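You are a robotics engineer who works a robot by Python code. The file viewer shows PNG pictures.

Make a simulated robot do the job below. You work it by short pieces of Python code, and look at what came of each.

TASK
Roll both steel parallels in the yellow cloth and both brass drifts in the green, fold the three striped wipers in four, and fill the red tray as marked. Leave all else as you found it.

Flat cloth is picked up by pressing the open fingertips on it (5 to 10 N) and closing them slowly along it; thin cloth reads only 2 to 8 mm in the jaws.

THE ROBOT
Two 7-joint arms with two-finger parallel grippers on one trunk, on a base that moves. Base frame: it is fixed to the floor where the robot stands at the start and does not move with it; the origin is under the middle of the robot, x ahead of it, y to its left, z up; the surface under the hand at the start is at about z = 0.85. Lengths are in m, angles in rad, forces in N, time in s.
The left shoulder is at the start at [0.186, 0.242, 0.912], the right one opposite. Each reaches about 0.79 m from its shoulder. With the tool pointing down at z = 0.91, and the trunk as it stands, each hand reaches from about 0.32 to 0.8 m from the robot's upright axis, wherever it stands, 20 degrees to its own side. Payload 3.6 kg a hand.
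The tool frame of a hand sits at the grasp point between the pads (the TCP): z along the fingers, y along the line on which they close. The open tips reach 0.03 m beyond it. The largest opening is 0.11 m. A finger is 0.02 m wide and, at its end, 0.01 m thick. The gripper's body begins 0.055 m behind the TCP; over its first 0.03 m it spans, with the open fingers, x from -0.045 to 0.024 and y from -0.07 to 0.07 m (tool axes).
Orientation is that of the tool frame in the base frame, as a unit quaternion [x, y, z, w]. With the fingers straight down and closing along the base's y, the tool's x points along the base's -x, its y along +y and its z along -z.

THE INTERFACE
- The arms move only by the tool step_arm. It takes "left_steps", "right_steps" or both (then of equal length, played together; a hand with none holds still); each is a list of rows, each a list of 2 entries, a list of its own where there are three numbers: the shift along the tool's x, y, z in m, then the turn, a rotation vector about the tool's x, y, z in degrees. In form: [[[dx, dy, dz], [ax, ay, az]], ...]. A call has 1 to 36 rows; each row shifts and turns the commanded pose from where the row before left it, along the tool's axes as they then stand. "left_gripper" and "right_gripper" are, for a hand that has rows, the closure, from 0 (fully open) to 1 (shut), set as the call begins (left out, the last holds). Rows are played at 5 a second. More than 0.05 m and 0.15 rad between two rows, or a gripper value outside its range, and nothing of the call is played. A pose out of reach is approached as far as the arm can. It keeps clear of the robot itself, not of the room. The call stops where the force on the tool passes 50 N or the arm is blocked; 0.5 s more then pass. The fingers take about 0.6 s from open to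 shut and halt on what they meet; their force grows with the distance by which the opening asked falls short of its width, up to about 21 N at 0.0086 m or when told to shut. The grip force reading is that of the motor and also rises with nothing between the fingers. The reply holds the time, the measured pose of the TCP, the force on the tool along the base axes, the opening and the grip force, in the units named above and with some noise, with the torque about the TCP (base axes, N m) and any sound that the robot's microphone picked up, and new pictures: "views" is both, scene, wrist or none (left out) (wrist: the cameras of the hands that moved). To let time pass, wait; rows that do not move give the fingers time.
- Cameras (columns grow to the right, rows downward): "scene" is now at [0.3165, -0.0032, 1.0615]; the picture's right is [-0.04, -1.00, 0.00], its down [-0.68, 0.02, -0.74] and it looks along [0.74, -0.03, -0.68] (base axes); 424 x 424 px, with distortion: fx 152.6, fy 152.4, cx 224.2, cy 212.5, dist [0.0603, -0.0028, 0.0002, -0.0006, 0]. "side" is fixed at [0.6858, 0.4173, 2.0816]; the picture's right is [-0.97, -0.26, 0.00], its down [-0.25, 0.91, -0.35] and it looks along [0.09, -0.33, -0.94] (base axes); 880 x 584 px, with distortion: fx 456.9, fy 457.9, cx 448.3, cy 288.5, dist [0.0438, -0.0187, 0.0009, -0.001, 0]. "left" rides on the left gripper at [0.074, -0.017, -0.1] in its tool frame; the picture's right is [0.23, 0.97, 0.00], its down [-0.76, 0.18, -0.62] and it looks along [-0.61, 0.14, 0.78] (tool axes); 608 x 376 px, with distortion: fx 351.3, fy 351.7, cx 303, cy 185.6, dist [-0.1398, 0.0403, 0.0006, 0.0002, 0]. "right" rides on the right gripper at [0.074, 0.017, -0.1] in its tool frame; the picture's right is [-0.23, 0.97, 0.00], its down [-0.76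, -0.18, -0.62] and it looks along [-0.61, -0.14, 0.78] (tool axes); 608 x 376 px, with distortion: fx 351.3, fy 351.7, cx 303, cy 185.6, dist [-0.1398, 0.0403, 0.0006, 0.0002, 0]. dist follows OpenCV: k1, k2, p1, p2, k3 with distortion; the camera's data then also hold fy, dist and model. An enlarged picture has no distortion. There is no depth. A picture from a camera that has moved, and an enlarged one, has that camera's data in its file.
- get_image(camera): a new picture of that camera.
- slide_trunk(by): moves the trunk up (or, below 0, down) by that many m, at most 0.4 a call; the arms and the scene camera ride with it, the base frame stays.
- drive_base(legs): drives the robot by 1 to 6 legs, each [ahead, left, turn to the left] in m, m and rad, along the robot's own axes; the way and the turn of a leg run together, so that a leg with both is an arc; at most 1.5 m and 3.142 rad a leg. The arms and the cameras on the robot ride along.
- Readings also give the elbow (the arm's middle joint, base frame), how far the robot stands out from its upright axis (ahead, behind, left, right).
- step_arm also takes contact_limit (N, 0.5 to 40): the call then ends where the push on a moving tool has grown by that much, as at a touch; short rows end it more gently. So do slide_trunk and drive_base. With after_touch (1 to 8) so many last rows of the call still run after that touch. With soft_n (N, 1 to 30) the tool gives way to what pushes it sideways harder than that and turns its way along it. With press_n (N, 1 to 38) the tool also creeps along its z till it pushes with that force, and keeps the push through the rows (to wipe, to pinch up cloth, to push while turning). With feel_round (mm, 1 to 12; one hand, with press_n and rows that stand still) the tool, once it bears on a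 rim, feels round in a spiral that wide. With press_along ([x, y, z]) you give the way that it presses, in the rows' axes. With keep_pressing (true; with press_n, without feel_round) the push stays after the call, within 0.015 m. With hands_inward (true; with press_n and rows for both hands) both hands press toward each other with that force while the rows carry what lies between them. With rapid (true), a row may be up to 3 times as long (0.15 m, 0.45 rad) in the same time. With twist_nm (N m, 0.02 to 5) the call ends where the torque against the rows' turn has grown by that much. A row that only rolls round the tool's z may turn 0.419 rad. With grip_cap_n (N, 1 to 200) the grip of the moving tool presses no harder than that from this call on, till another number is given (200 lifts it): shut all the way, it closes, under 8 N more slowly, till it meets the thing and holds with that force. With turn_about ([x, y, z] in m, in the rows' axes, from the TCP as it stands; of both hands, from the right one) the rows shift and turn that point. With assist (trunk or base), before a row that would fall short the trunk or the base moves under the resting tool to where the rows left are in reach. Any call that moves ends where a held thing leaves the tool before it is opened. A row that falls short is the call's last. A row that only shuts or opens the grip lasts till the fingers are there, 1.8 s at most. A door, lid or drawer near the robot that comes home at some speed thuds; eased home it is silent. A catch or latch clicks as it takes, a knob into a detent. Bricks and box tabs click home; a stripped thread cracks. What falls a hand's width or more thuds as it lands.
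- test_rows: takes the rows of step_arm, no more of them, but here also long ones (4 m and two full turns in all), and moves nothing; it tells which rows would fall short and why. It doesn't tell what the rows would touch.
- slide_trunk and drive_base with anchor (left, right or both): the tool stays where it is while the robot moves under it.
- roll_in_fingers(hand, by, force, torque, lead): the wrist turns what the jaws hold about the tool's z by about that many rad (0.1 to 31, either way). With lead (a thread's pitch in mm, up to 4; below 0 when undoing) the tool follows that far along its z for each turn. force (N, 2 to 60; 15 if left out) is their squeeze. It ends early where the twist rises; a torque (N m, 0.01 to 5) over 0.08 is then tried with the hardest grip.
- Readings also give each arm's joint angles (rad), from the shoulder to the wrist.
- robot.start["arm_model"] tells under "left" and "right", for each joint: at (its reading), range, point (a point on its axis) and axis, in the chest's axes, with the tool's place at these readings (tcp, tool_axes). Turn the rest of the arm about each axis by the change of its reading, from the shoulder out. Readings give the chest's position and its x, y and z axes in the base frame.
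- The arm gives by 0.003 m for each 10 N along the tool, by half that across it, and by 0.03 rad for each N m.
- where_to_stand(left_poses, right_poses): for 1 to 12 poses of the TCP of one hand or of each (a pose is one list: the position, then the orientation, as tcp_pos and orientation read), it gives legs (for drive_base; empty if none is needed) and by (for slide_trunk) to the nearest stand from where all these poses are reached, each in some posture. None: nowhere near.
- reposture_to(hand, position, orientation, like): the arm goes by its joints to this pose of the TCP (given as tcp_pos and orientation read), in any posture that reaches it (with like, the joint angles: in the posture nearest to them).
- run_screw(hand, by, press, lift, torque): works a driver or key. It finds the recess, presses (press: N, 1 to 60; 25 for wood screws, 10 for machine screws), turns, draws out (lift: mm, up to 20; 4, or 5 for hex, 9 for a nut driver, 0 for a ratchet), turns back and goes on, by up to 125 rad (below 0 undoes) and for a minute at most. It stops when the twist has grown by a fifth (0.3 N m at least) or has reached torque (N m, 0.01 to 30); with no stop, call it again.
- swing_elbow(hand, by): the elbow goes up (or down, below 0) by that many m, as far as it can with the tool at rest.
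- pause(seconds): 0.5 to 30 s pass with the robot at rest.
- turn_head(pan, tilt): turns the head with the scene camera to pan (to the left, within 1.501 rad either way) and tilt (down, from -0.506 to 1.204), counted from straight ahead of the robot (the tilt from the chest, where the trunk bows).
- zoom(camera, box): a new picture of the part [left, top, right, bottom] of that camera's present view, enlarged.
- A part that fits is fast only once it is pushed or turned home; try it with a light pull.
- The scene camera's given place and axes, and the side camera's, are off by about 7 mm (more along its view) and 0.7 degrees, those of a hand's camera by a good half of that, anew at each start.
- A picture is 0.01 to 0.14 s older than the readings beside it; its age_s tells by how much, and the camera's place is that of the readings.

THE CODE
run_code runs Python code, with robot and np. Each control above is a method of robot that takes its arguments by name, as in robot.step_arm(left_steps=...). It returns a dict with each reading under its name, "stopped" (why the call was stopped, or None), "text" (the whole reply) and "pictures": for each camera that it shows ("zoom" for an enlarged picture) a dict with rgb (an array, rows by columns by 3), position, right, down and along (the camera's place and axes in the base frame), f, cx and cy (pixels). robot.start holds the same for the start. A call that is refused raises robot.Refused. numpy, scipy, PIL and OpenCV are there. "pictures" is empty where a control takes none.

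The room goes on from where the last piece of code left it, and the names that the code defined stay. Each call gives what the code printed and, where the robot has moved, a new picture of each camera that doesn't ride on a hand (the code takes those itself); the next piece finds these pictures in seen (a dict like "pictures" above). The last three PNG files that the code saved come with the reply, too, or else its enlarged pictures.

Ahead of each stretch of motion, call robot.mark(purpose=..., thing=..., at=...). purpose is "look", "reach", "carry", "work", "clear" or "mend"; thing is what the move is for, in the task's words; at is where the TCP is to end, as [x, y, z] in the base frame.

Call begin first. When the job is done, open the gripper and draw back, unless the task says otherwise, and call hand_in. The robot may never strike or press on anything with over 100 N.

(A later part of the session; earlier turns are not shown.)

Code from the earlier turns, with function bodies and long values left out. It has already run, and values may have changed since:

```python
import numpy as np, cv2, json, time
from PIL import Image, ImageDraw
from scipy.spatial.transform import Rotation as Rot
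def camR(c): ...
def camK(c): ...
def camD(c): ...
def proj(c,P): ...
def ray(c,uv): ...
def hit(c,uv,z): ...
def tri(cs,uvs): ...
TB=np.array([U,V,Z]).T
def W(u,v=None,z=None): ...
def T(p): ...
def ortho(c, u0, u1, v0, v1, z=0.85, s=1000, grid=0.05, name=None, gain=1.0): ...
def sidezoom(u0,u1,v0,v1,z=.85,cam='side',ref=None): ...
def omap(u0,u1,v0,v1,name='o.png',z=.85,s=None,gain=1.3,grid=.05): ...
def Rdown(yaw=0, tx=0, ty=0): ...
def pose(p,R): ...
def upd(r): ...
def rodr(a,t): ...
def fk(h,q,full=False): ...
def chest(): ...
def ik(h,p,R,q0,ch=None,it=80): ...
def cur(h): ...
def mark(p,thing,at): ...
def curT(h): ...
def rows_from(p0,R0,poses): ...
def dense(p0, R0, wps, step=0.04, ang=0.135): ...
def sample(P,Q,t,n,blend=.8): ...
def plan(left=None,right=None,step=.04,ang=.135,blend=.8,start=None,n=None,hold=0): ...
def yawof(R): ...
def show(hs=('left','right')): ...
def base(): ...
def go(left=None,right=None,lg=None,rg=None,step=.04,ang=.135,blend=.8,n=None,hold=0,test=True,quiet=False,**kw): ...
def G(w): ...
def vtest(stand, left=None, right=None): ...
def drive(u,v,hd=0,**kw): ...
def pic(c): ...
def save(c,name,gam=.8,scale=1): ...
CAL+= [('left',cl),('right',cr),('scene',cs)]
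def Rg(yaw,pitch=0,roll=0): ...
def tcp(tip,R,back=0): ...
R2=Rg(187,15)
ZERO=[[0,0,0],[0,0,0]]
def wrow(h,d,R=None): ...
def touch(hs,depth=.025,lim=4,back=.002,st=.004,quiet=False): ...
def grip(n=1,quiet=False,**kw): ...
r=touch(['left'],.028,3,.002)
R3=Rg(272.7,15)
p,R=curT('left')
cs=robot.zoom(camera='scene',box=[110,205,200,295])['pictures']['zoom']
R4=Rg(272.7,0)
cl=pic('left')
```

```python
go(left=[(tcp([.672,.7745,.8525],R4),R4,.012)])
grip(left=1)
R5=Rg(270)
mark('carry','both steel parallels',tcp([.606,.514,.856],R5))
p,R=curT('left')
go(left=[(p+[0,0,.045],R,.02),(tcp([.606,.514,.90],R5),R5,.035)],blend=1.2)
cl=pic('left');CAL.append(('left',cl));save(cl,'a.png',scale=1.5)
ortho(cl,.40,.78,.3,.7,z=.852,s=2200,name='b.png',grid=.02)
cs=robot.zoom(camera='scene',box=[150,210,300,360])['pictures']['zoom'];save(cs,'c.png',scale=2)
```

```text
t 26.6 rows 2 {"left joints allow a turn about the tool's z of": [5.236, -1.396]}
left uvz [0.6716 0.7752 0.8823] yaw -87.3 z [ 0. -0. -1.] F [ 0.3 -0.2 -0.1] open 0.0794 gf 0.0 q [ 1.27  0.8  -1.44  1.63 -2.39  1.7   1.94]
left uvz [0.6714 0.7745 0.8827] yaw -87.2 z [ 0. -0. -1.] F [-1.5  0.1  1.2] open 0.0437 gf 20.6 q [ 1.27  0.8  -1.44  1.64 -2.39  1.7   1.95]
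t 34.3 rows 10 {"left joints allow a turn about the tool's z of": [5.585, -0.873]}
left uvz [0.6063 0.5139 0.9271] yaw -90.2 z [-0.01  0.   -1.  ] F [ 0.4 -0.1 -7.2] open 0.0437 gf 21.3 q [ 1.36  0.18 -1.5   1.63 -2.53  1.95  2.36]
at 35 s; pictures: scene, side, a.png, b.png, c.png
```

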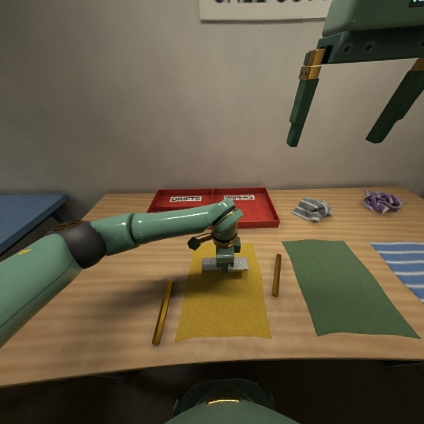

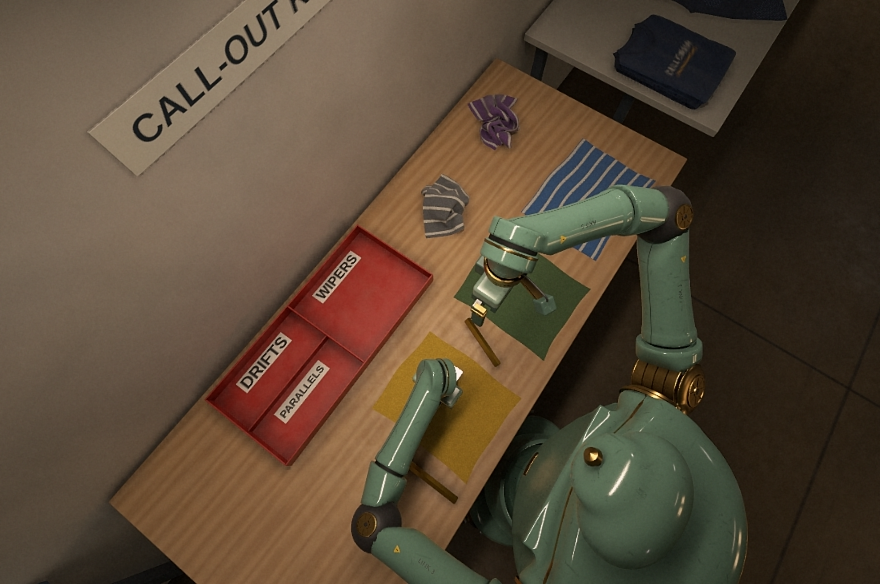

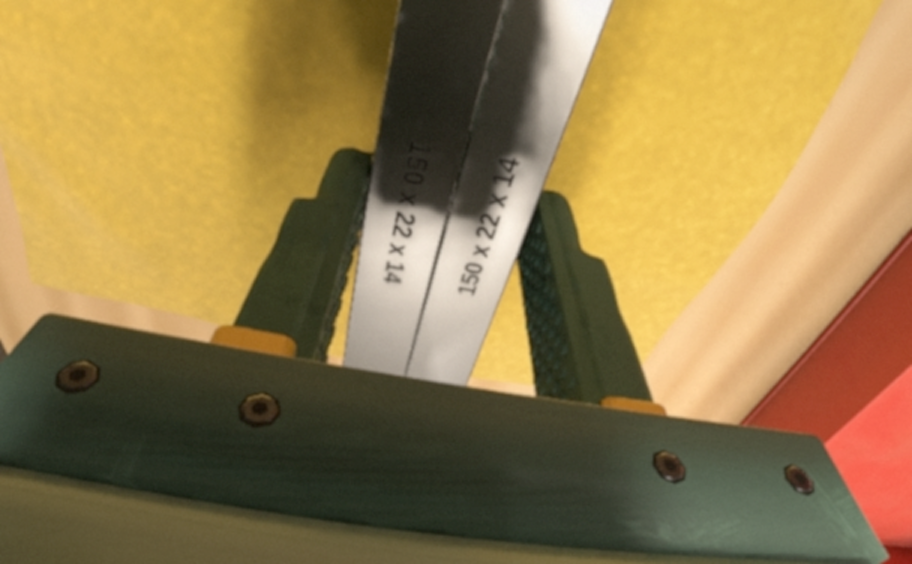

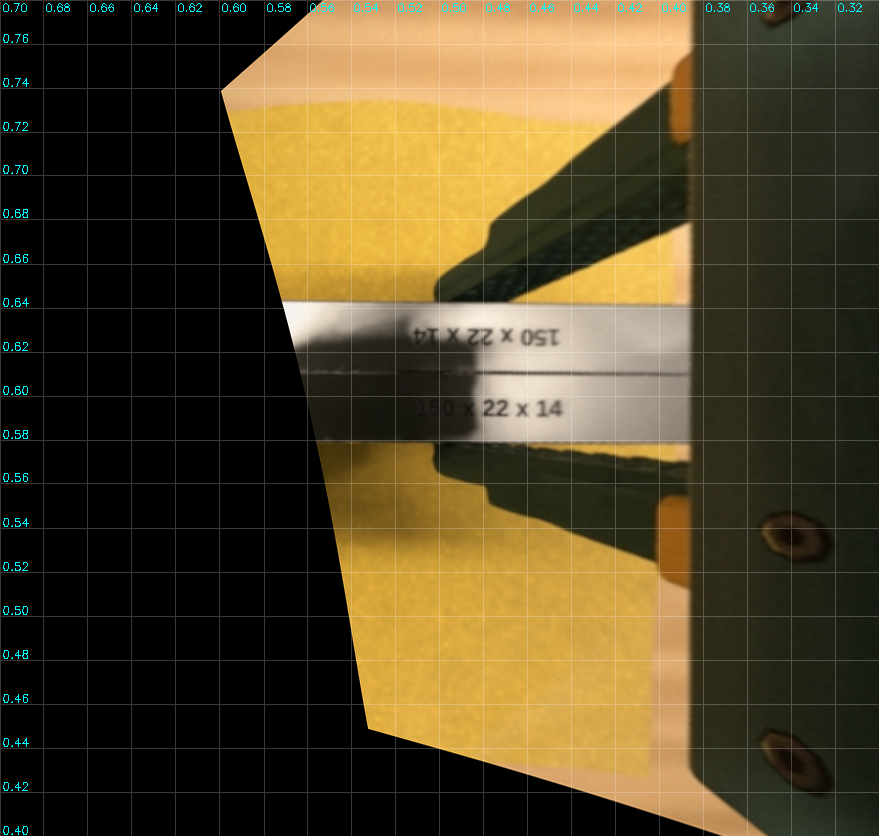

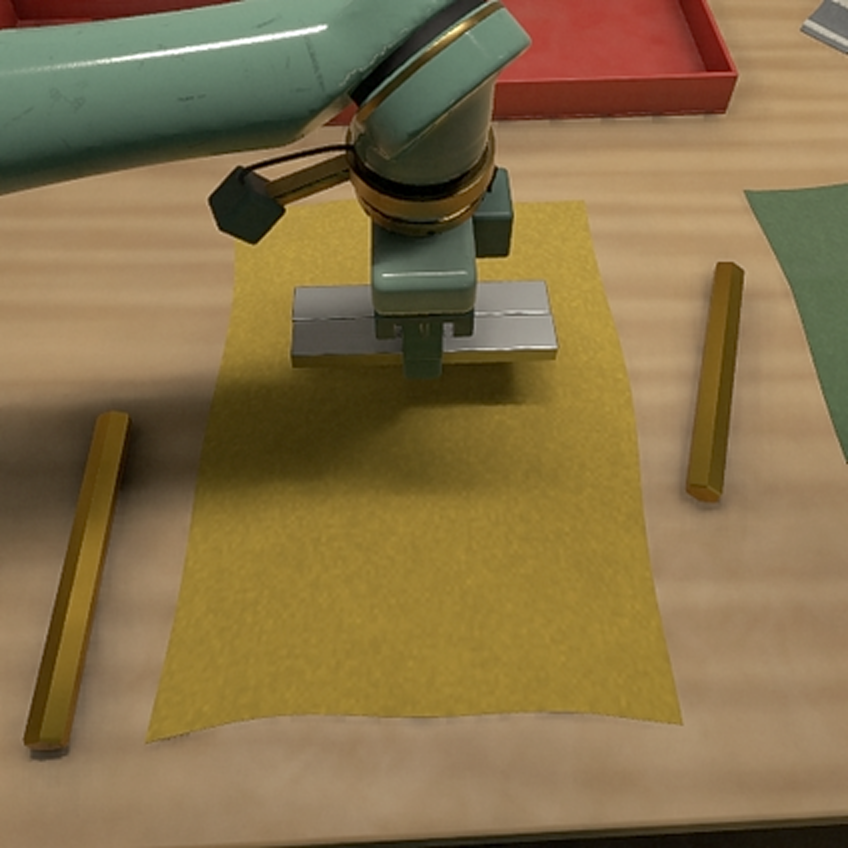

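```python
go(left=[(tcp([.607,.518,.864],R5),R5,.018)])
touch(['left'],.016,4,0,st=.003)
mark('clear','both steel parallels',tcp([.607,.518,.885],R5))
grip(left=G(.058))
p,R=curT('left')
go(left=[(p+[0,0,.03],R,.03)])
cl=pic('left');CAL.append(('left',cl));save(cl,'a.png',scale=1.5)
cs=robot.zoom(camera='scene',box=[150,210,300,360])['pictures']['zoom'];save(cs,'c.png',scale=2)
```

```text
t 37.7 rows 2 {"left joints allow a turn about the tool's z of": [5.76, -0.698]}
left uvz [0.6067 0.5179 0.8932] yaw -89.8 z [ 0.  0. -1.] F [ 0.5 -0.3 -7.5] open 0.0437 gf 21.7 q [ 1.29  0.19 -1.52  1.6  -2.57  1.89  2.37]
touch: stopped in row 6 (left hand): the force on the tool changed by as much as was asked; the commanded pose now lies on the row's line, as far along as the tool got {'stopped in row 6 (left hand)': "the force on the tool changed by as much as was asked; the commanded pose now lies on the row's line, as far along as the tool got"}
left uvz [0.607  0.518  0.8827] yaw -89.8 z [ 0. -0. -1.] F [-0.1 -0.3  0.8] open 0.0437 gf 20.8 q [ 1.27  0.19 -1.52  1.58 -2.58  1.86  2.37]
left uvz [0.6066 0.5181 0.8833] yaw -89.8 z [ 0. -0. -1.] F [ 0.1 -0.1  0.1] open 0.0577 gf 0.1 q [ 1.27  0.19 -1.53  1.58 -2.58  1.87  2.37]
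t 41.0 rows 1 {"left joints allow a turn about the tool's z of": [5.585, -0.873]}
left uvz [0.6067 0.5176 0.913 ] yaw -89.8 z [ 0. -0. -1.] F [ 0.3 -0.1  0. ] open 0.0577 gf 0.0 q [ 1.33  0.2  -1.51  1.63 -2.55  1.92  2.37]
at 41 s; pictures: scene, side, a.png, c.png
```

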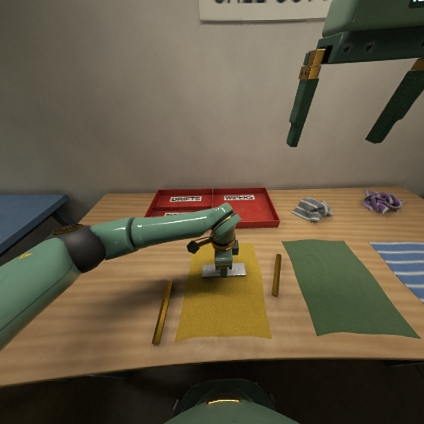

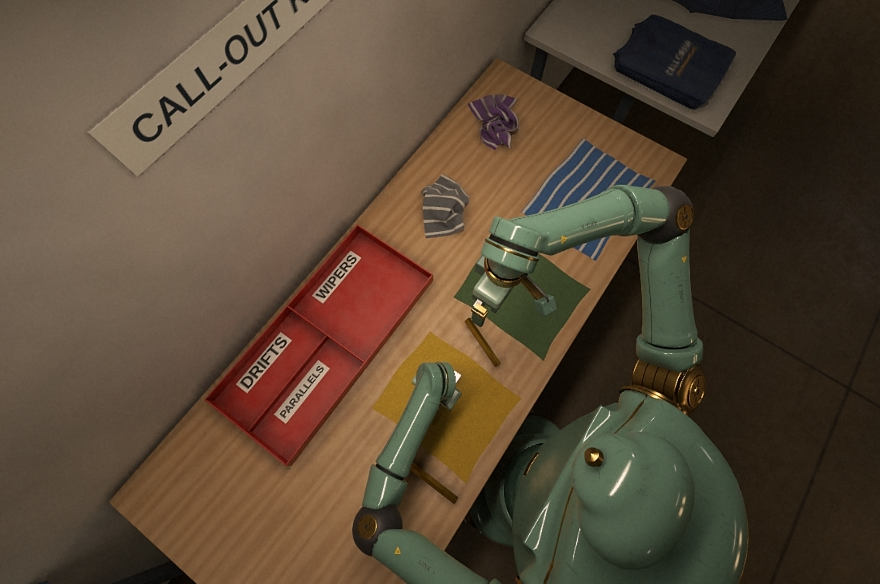

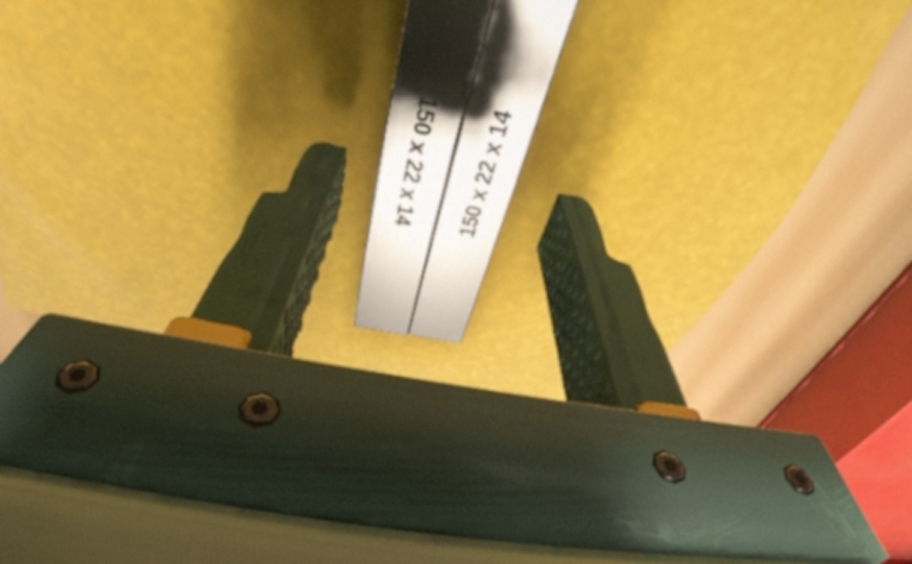

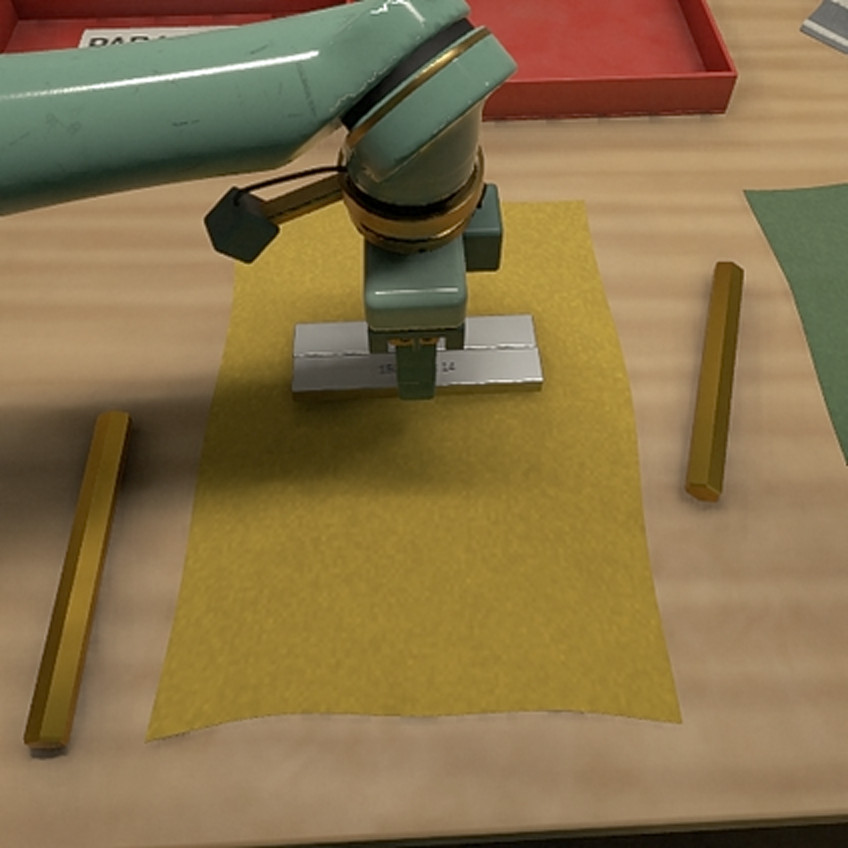

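```python
RL=Rg(270);RR=Rg(-270)
mark('reach','yellow cloth',tcp([.704,.59,.851],RL))
L=[(tcp([.64,.58,.92],RL),RL),(tcp([.703,.59,.885],RL),RL)]
Rr=[([.62,.35,1.17],Rg(-90)),([.66,.36,1.04],Rg(-180)),(tcp([.69,.42,.92],Rg(-255)),Rg(-255)),(tcp([.70,.446,.885],RR),RR)]
go(left=L,right=Rr,lg=G(.036),rg=G(.036),ang=.145,blend=1.5)
cl=pic('left');cr=pic('right');CAL+=[('left',cl),('right',cr)]
a=ortho(cl,.56,.78,.36,.68,z=.851,s=2600,name='a.png',grid=.02);b=ortho(cr,.56,.78,.36,.68,z=.851,s=2600,name='b.png',grid=.02,gain=1.3)
cs=robot.zoom(camera='scene',box=[150,190,300,340])['pictures']['zoom'];save(cs,'c.png',scale=2)
```

```text
t 48.1 rows 33 {"left joints allow a turn about the tool's z of": [5.236, -1.222], "right joints allow a turn about the tool's z of": [1.222, -5.236]}
left uvz [0.7022 0.5898 0.9151] yaw -90.2 z [ 0.    0.01 -1.  ] F [-0.1 -0.3  0.1] open 0.0358 gf 0.1 q [ 1.39  0.28 -1.48  1.35 -2.44  1.83  2.05]
right uvz [0.6997 0.4459 0.9149] yaw 89.5 z [-0. -0. -1.] F [-0.2  0.2 -0.2] open 0.0359 gf 0.1 q [ 1.34  0.32 -1.41  1.39 -2.51  1.89  2.02]
at 48 s; pictures: scene, side, a.png, b.png, c.png
```

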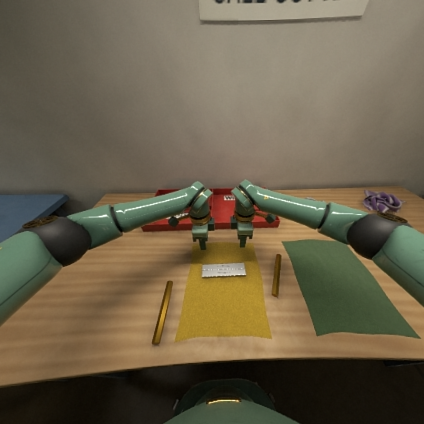

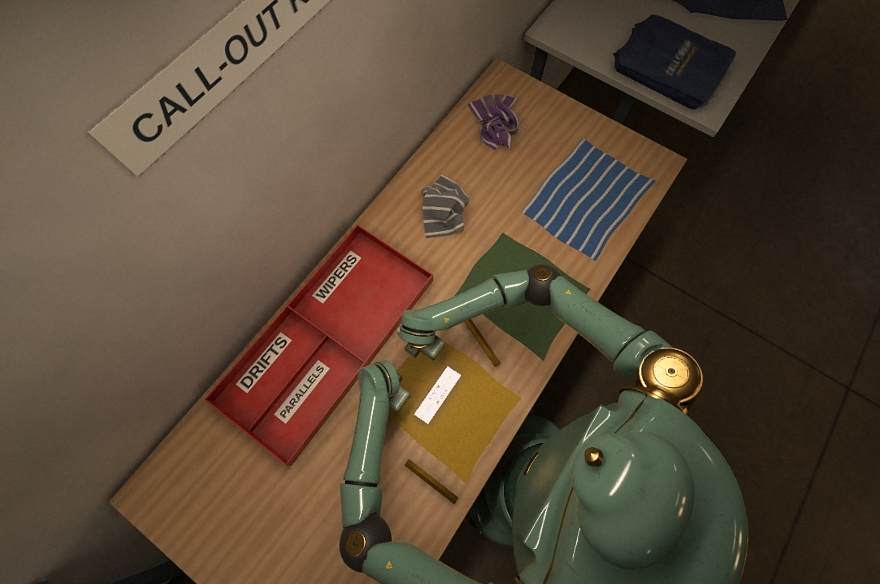

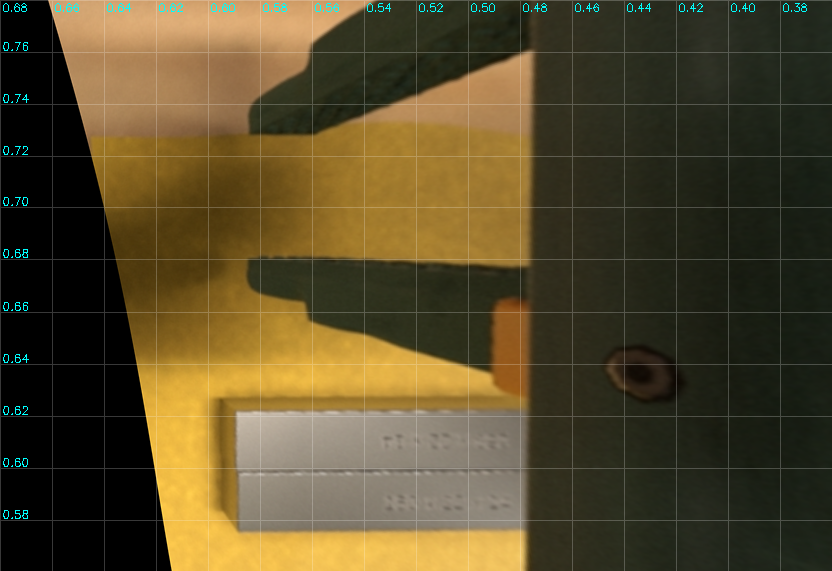

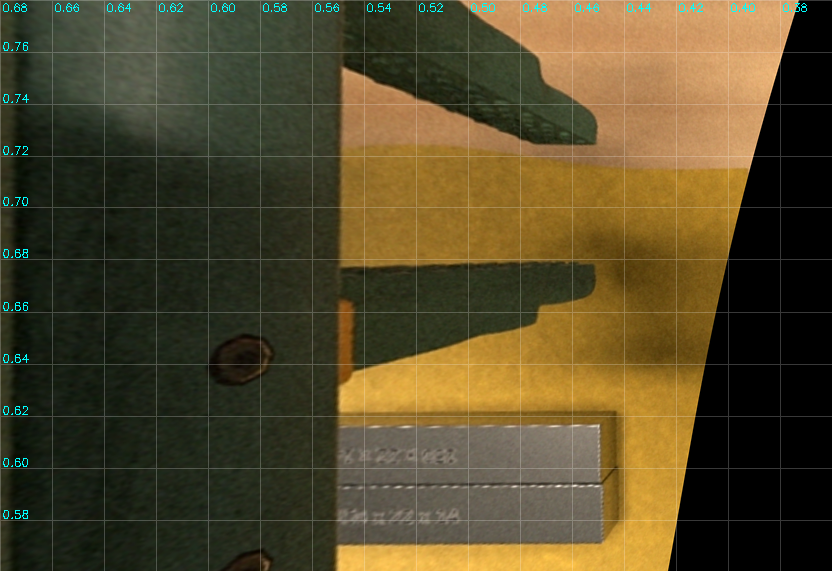

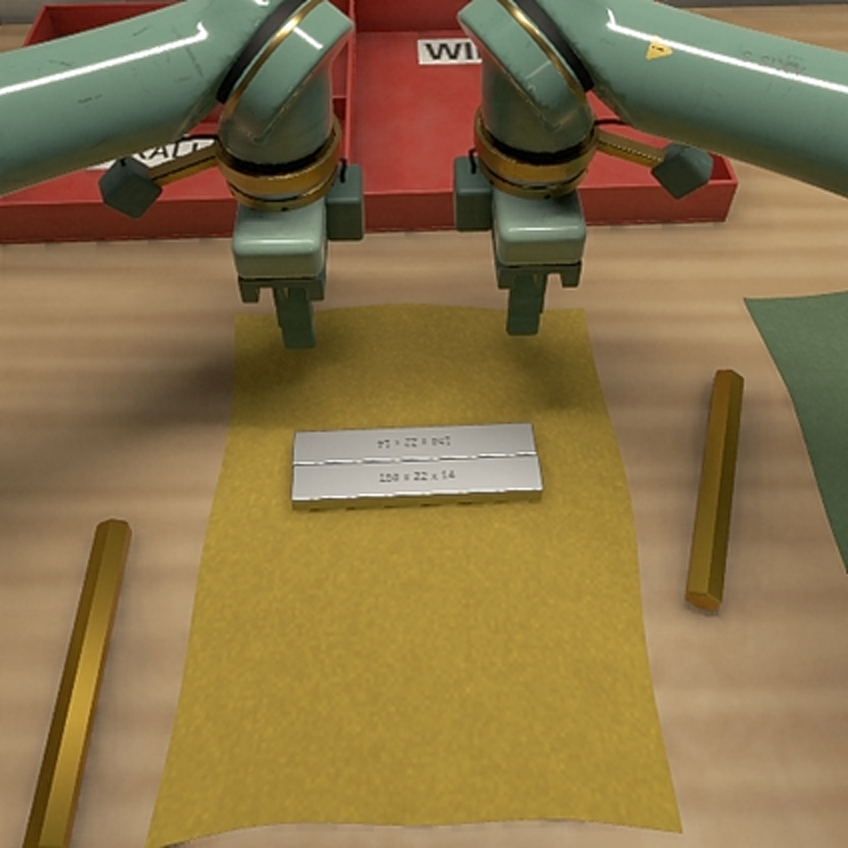

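```python
go(left=[(tcp([.701,.59,.854],RL),RL,.016)],right=[(tcp([.6895,.446,.854],RR),RR,.016)],quiet=True)
mark('work','yellow cloth',tcp([.686,.59,.851],RL))
r=upd(robot.step_arm(left_steps=[ZERO]*4,right_steps=[ZERO]*4,press_n=7));show();print({k:v for k,v in r.items() if k not in robot.start})
cl0=pic('left')
r=upd(robot.step_arm(left_steps=[wrow('left',[-.004,0,0])]*4+[ZERO]*2,right_steps=[wrow('right',[-.004,0,0])]*4+[ZERO]*2,left_gripper=1,right_gripper=1,grip_cap_n=7,press_n=7));show();print({k:v for k,v in r.items() if k not in robot.start},r['t'])
cl=pic('left');cr=pic('right')
Image.fromarray(np.vstack([np.hstack([cl0['rgb'],cl['rgb']]),np.hstack([cr['rgb'],cr['rgb']*0])])).save('a.png')
cs=robot.zoom(camera='scene',box=[170,210,280,320])['pictures']['zoom'];save(cs,'c.png',scale=2)
```

```text
left uvz [0.7011 0.5898 0.8809] yaw -90.1 z [ 0.01 -0.   -1.  ] F [0.8 1.4 7.6] open 0.0358 gf 0.2 q [ 1.32  0.27 -1.48  1.3  -2.46  1.76  2.06]
right uvz [0.6889 0.446  0.8803] yaw 90.2 z [-0.  0. -1.] F [ 0.1 -1.1  8. ] open 0.0359 gf 0.3 q [ 1.27  0.32 -1.42  1.38 -2.53  1.82  2.04]
{'left_mean force': [0.7, 0.14, 4.2], 'right_mean force': [-0.1, -0.18, 2.94], "left joints allow a turn about the tool's z of": [5.236, -1.047], "right joints allow a turn about the tool's z of": [1.047, -5.236]}
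left uvz [0.6842 0.5896 0.881 ] yaw -89.9 z [-0.   -0.01 -1.  ] F [-0.1 -0.   5.7] open 0.0022 gf 5.6 q [ 1.31  0.3  -1.49  1.39 -2.47  1.78  2.11]
right uvz [0.6726 0.4458 0.8804] yaw 90.2 z [ 0.  0. -1.] F [-0.6  1.1  6.7] open 0.0074 gf 12.2 q [ 1.26  0.35 -1.43  1.48 -2.55  1.83  2.09]
{'left_mean force': [1.25, -0.42, 6.43], 'right_mean force': [-0.17, 0.37, 6.58], "left joints allow a turn about the tool's z of": [5.236, -1.047], "right joints allow a turn about the tool's z of": [1.047, -5.411]} 52.6
at 53 s; pictures: scene, side, a.png, c.png
```

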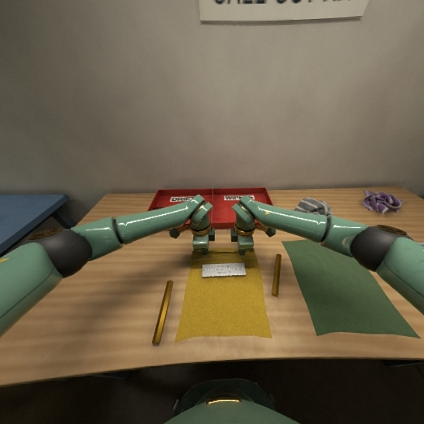

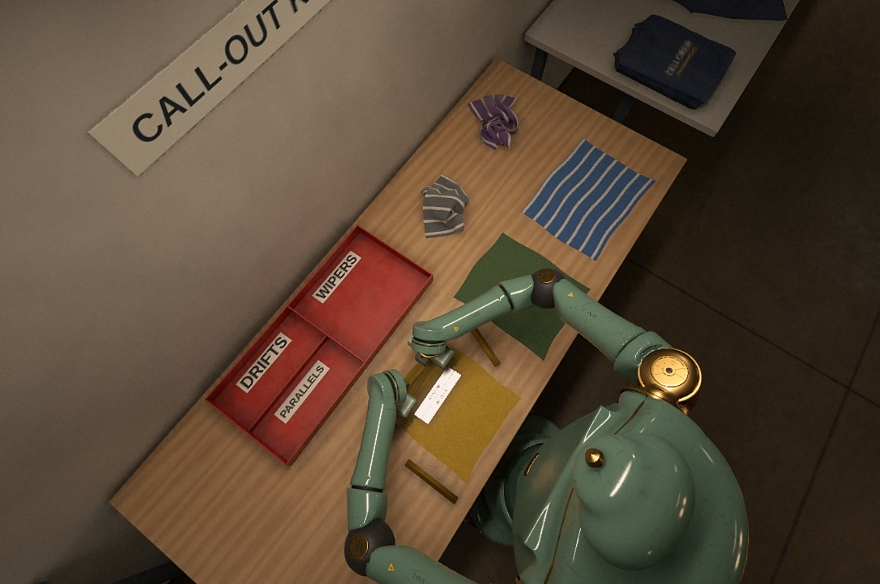

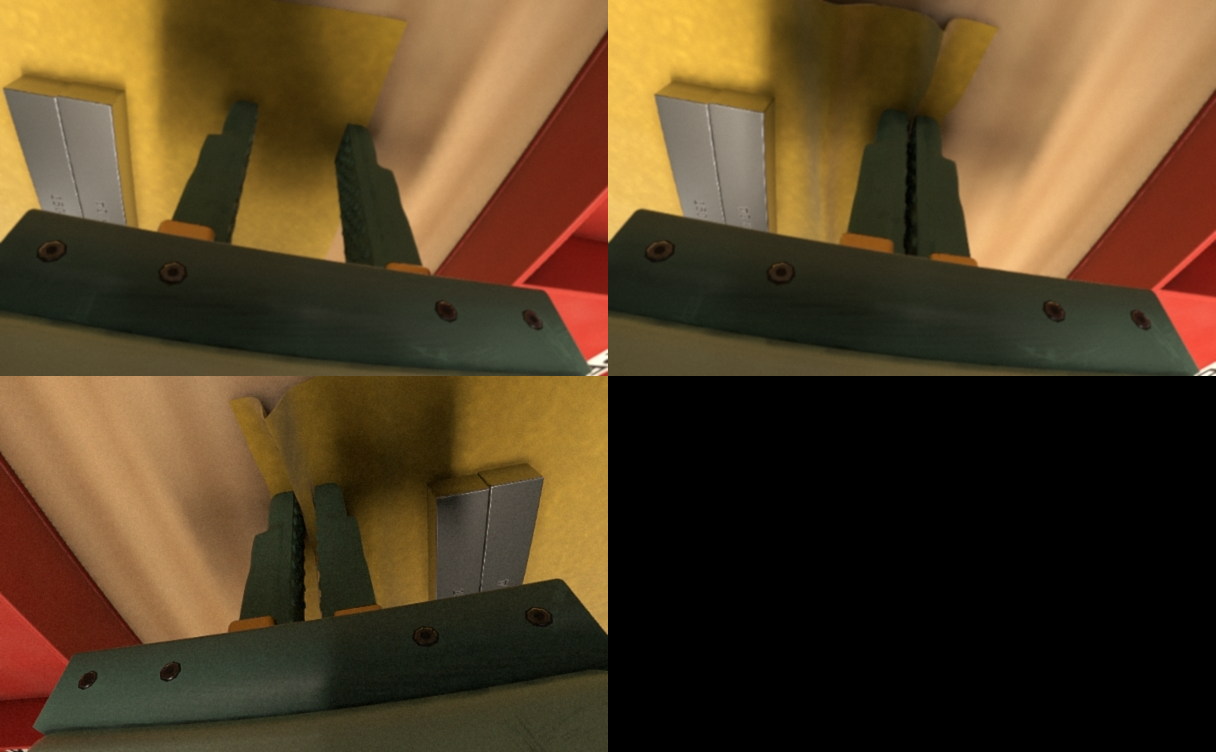

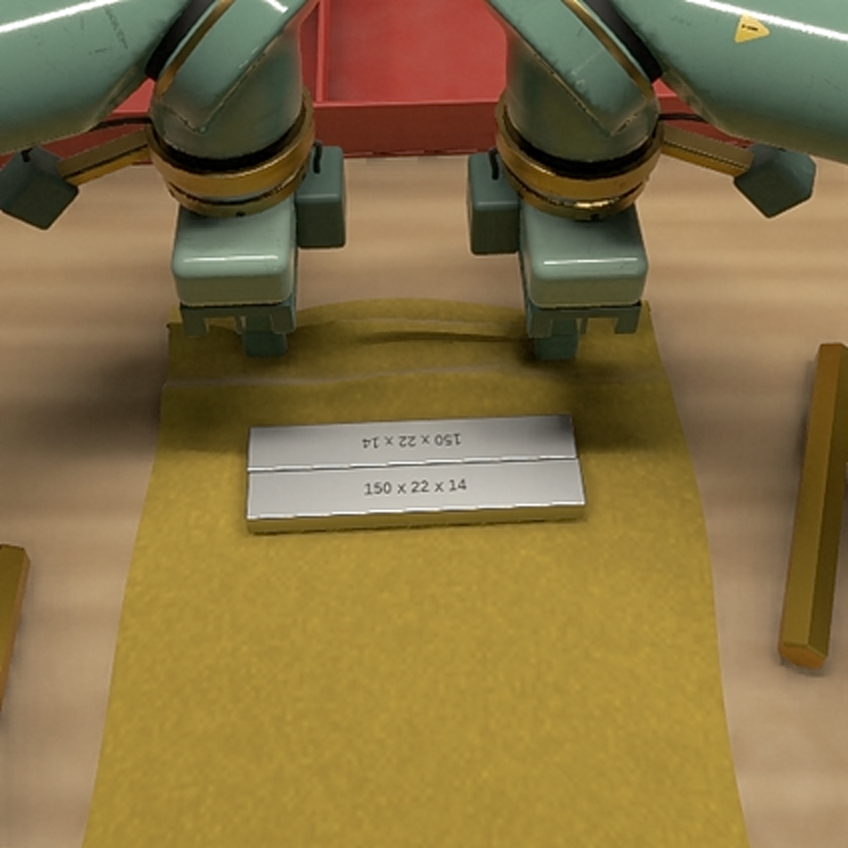

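```python
def lean(R,a): # fingers point toward +u by a degrees
    return TB@Rot.from_euler('y',-a,degrees=True).as_matrix()@TB.T@R
def both(pts,vl,vr,du=-.007,RL=RL,RR=RR):
    L=[];Rr=[]
    for q in pts:
        u,z,a=q[:3];s=tuple(q[3:])
        L.append((tcp([u,vl,z],lean(RL,a)),lean(RL,a))+s);Rr.append((tcp([u+du,vr,z],lean(RR,a)),lean(RR,a))+s)
    return dict(left=L,right=Rr)
def look(box=[160,200,290,330],name='a.png'):
    global cl,cr,cs
    cl=pic('left');cr=pic('right');cs=robot.zoom(camera='scene',box=box)['pictures']['zoom']
    g=lambda im,k:(255*(im/255.)**k).astype(np.uint8)
    w=np.vstack([g(cl['rgb'],.9),g(cr['rgb'],.7)]);s=cv2.resize(g(cs['rgb'],.8),(752,752),interpolation=cv2.INTER_CUBIC)
    Image.fromarray(np.hstack([w,s])).save(name)
mark('work','yellow cloth',tcp([.585,.59,.872],RL))
go(**both([(.682,.868,0),(.665,.892,4),(.635,.908,10)],.59,.446,-.009),step=.014,grip_cap_n=200,lg=1,rg=1)
look()
```

```text
t 54.5 rows 7 {"left joints allow a turn about the tool's z of": [5.934, -0.698], "right joints allow a turn about the tool's z of": [0.698, -5.934]}
left uvz [0.6308 0.5906 0.9348] yaw -89.9 z [ 0.17 -0.   -0.98] F [ 0.2 -0.5 -0.2] open 0.002 gf 5.2 q [ 1.37  0.44 -1.51  1.85 -2.64  1.87  2.39]
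right uvz [0.6219 0.4457 0.935 ] yaw 90.1 z [ 0.17 -0.   -0.99] F [-0.1  0.6 -0.5] open 0.0074 gf 11.6 q [ 1.4   0.48 -1.55  1.9  -2.62  1.86  2.41]
at 55 s; pictures: scene, side, a.png
```

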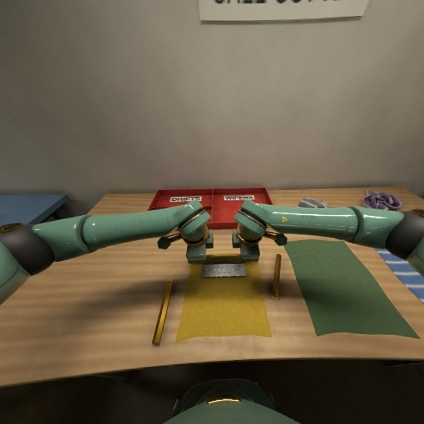

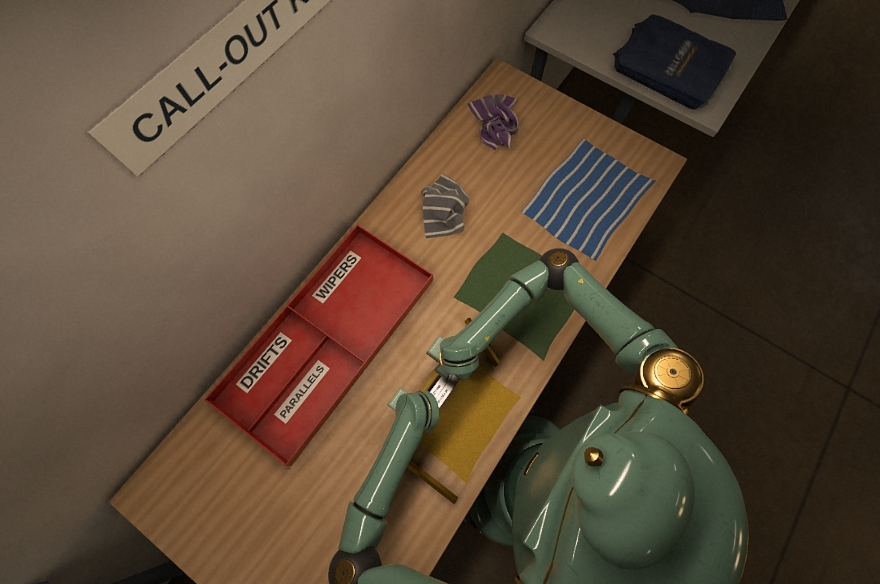

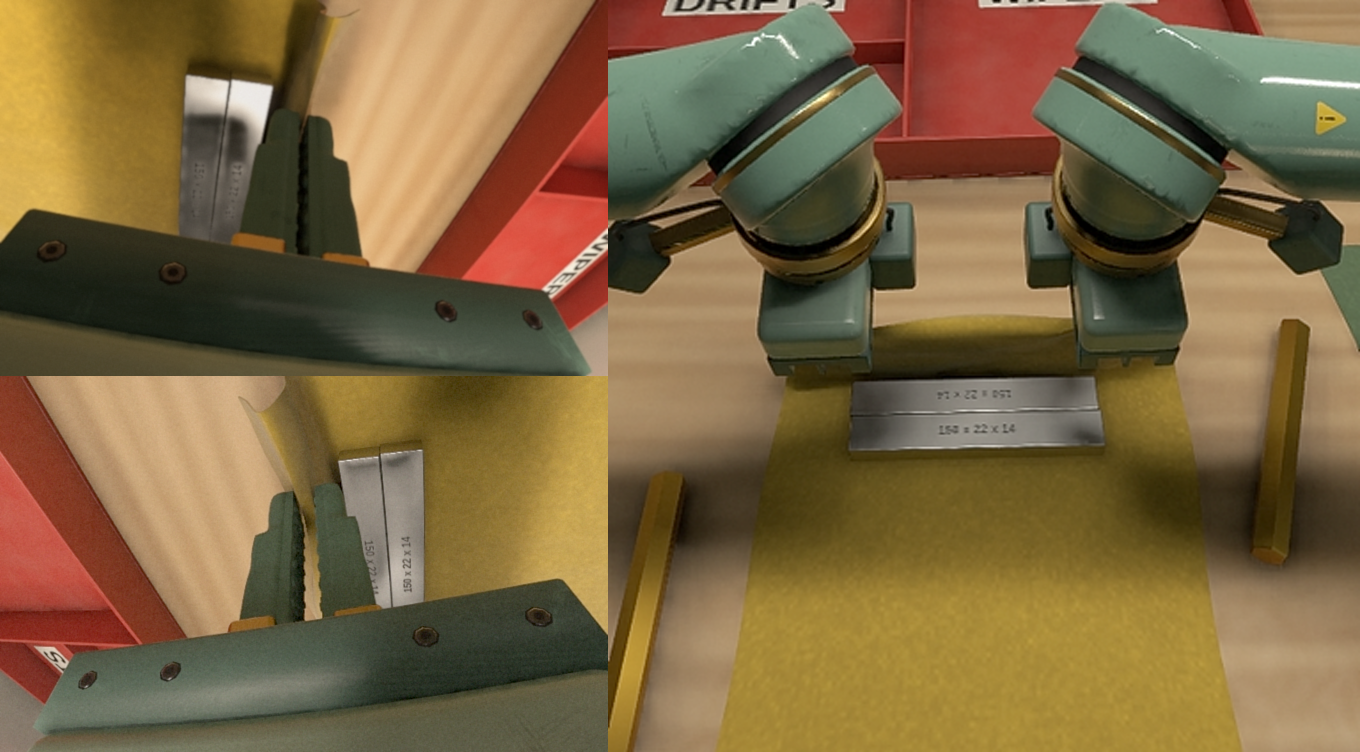

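```python
go(**both([(.608,.902,17),(.590,.886,23),(.583,.872,26)],.59,.446,-.008),step=.012)
look()
```

```text
Traceback (most recent call last):
  File "code20", line 2, in <module>
    go(**both([(.608,.902,17),(.590,.886,23),(.583,.872,26)],.59,.446,-.008),step=.012)
    ~~^^^^^^^^^^^^^^^^^^^^^^^^^^^^^^^^^^^^^^^^^^^^^^^^^^^^^^^^^^^^^^^^^^^^^^^^^^^^^^^^^
  File "code8", line 43, in go
    if 'would fall short' in tr['text']: raise RuntimeError(tr['text'])
                                         ^^^^^^^^^^^^^^^^^^^^^^^^^^^^^^
RuntimeError: left hand would fall short: row 7 (row 7: joint 5, 7 at its end (1 is at the shoulder); short by 0.004 m and 0.017 rad; another posture of the arm reaches the last pose; with assist the robot looks for a place from which the rows are in reach)
right hand would fall short: row 7 (row 7: joint 5, 7 at its end (1 is at the shoulder); short by 0.007 m and 0.017 rad; another posture of the arm reaches the last pose; with assist the robot looks for a place from which the rows are in reach)
at 55 s; pictures: scene, side
```

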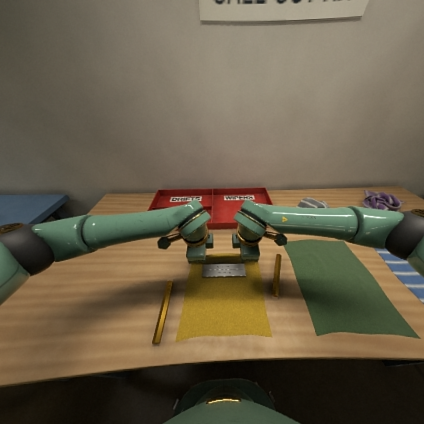

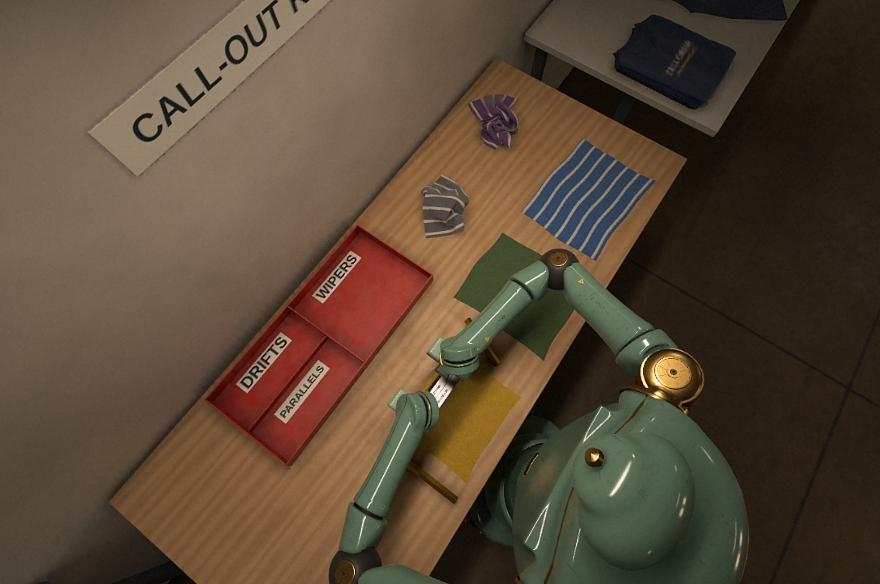

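```python
go(**both([(.608,.902,13),(.590,.886,15),(.583,.871,16)],.59,.446,-.008),step=.012)
look()
```

```text
t 56.5 rows 6 {"left joints allow a turn about the tool's z of": [6.283, -0.349], "right joints allow a turn about the tool's z of": [0.349, -6.283]}
left uvz [0.575  0.5903 0.9001] yaw -89.8 z [ 0.27  0.   -0.96] F [ 0.5 -0.1 -0.2] open 0.002 gf 5.7 q [ 1.31  0.46 -1.65  2.07 -2.86  1.87  2.62]
right uvz [0.5665 0.4465 0.8999] yaw 90.0 z [ 0.28  0.   -0.96] F [ 0.6  0.1 -0.4] open 0.0074 gf 11.4 q [ 1.31  0.5  -1.66  2.12 -2.87  1.87  2.63]
at 56 s; pictures: scene, side, a.png
```

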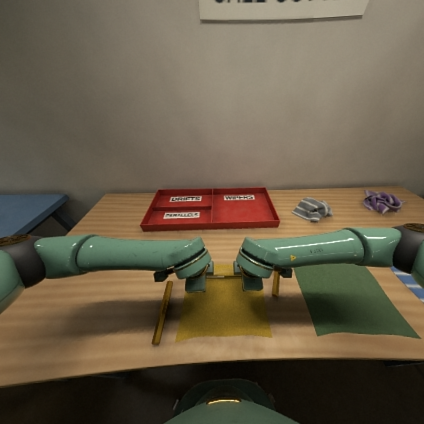

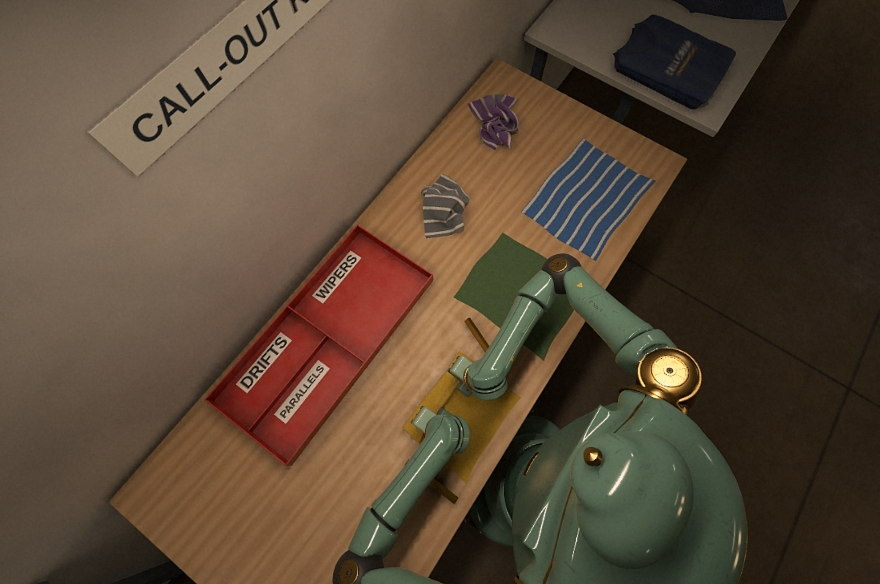

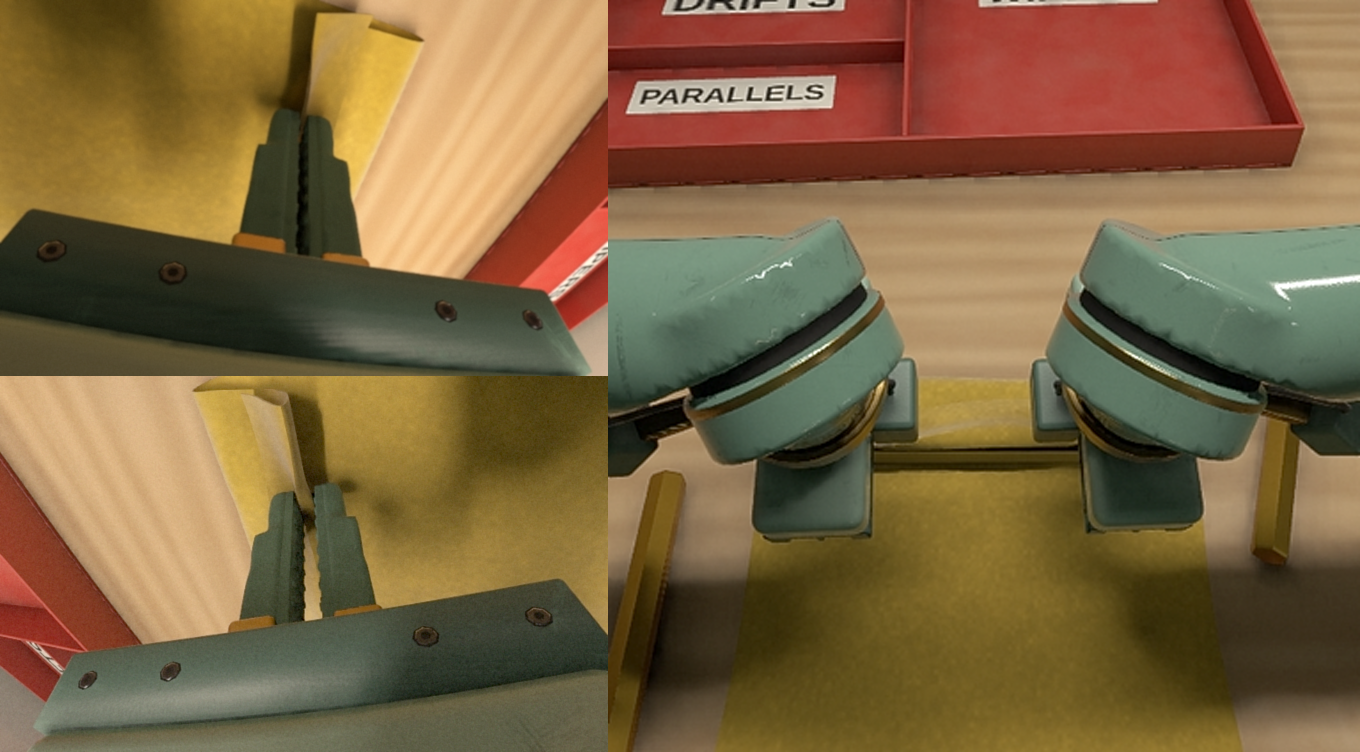

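```python
mark('reach','yellow cloth',tcp([.455,.59,.885],RL))
go(**both([(.565,.869,12,.008),(.535,.868,6,.012),(.50,.88,0,.02),(.457,.885,0,.025)],.59,.446,-.007),lg=G(.036),rg=G(.036))
look([160,230,290,360])
a=ortho(cl,.38,.68,.36,.68,z=.851,s=2000,name='b.png',grid=.02);b=ortho(cr,.38,.68,.36,.68,z=.851,s=2000,name='b.png',grid=.02,gain=1.3)
Image.fromarray(np.hstack([a,b])).save('b.png')
c=sidezoom(.4,.75,.33,.7);save(c,'c.png')
```

```text
t 58.5 rows 8 {"left joints allow a turn about the tool's z of": [4.363, -0.349], "right joints allow a turn about the tool's z of": [0.349, -6.283]}
left uvz [0.4568 0.5908 0.9148] yaw -90.3 z [ 0.01  0.   -1.  ] F [ 0.2 -0.   0. ] open 0.036 gf 0.1 q [ 1.25  0.45 -1.62  2.3  -2.72  2.04  2.72]
right uvz [0.4502 0.4453 0.9148] yaw 89.8 z [ 0.   -0.01 -1.  ] F [-0.1  0.3 -0.4] open 0.0364 gf 0.2 q [ 1.26  0.49 -1.64  2.34 -2.7   2.02  2.75]
at 58 s; pictures: scene, side, a.png, b.png, c.png
```

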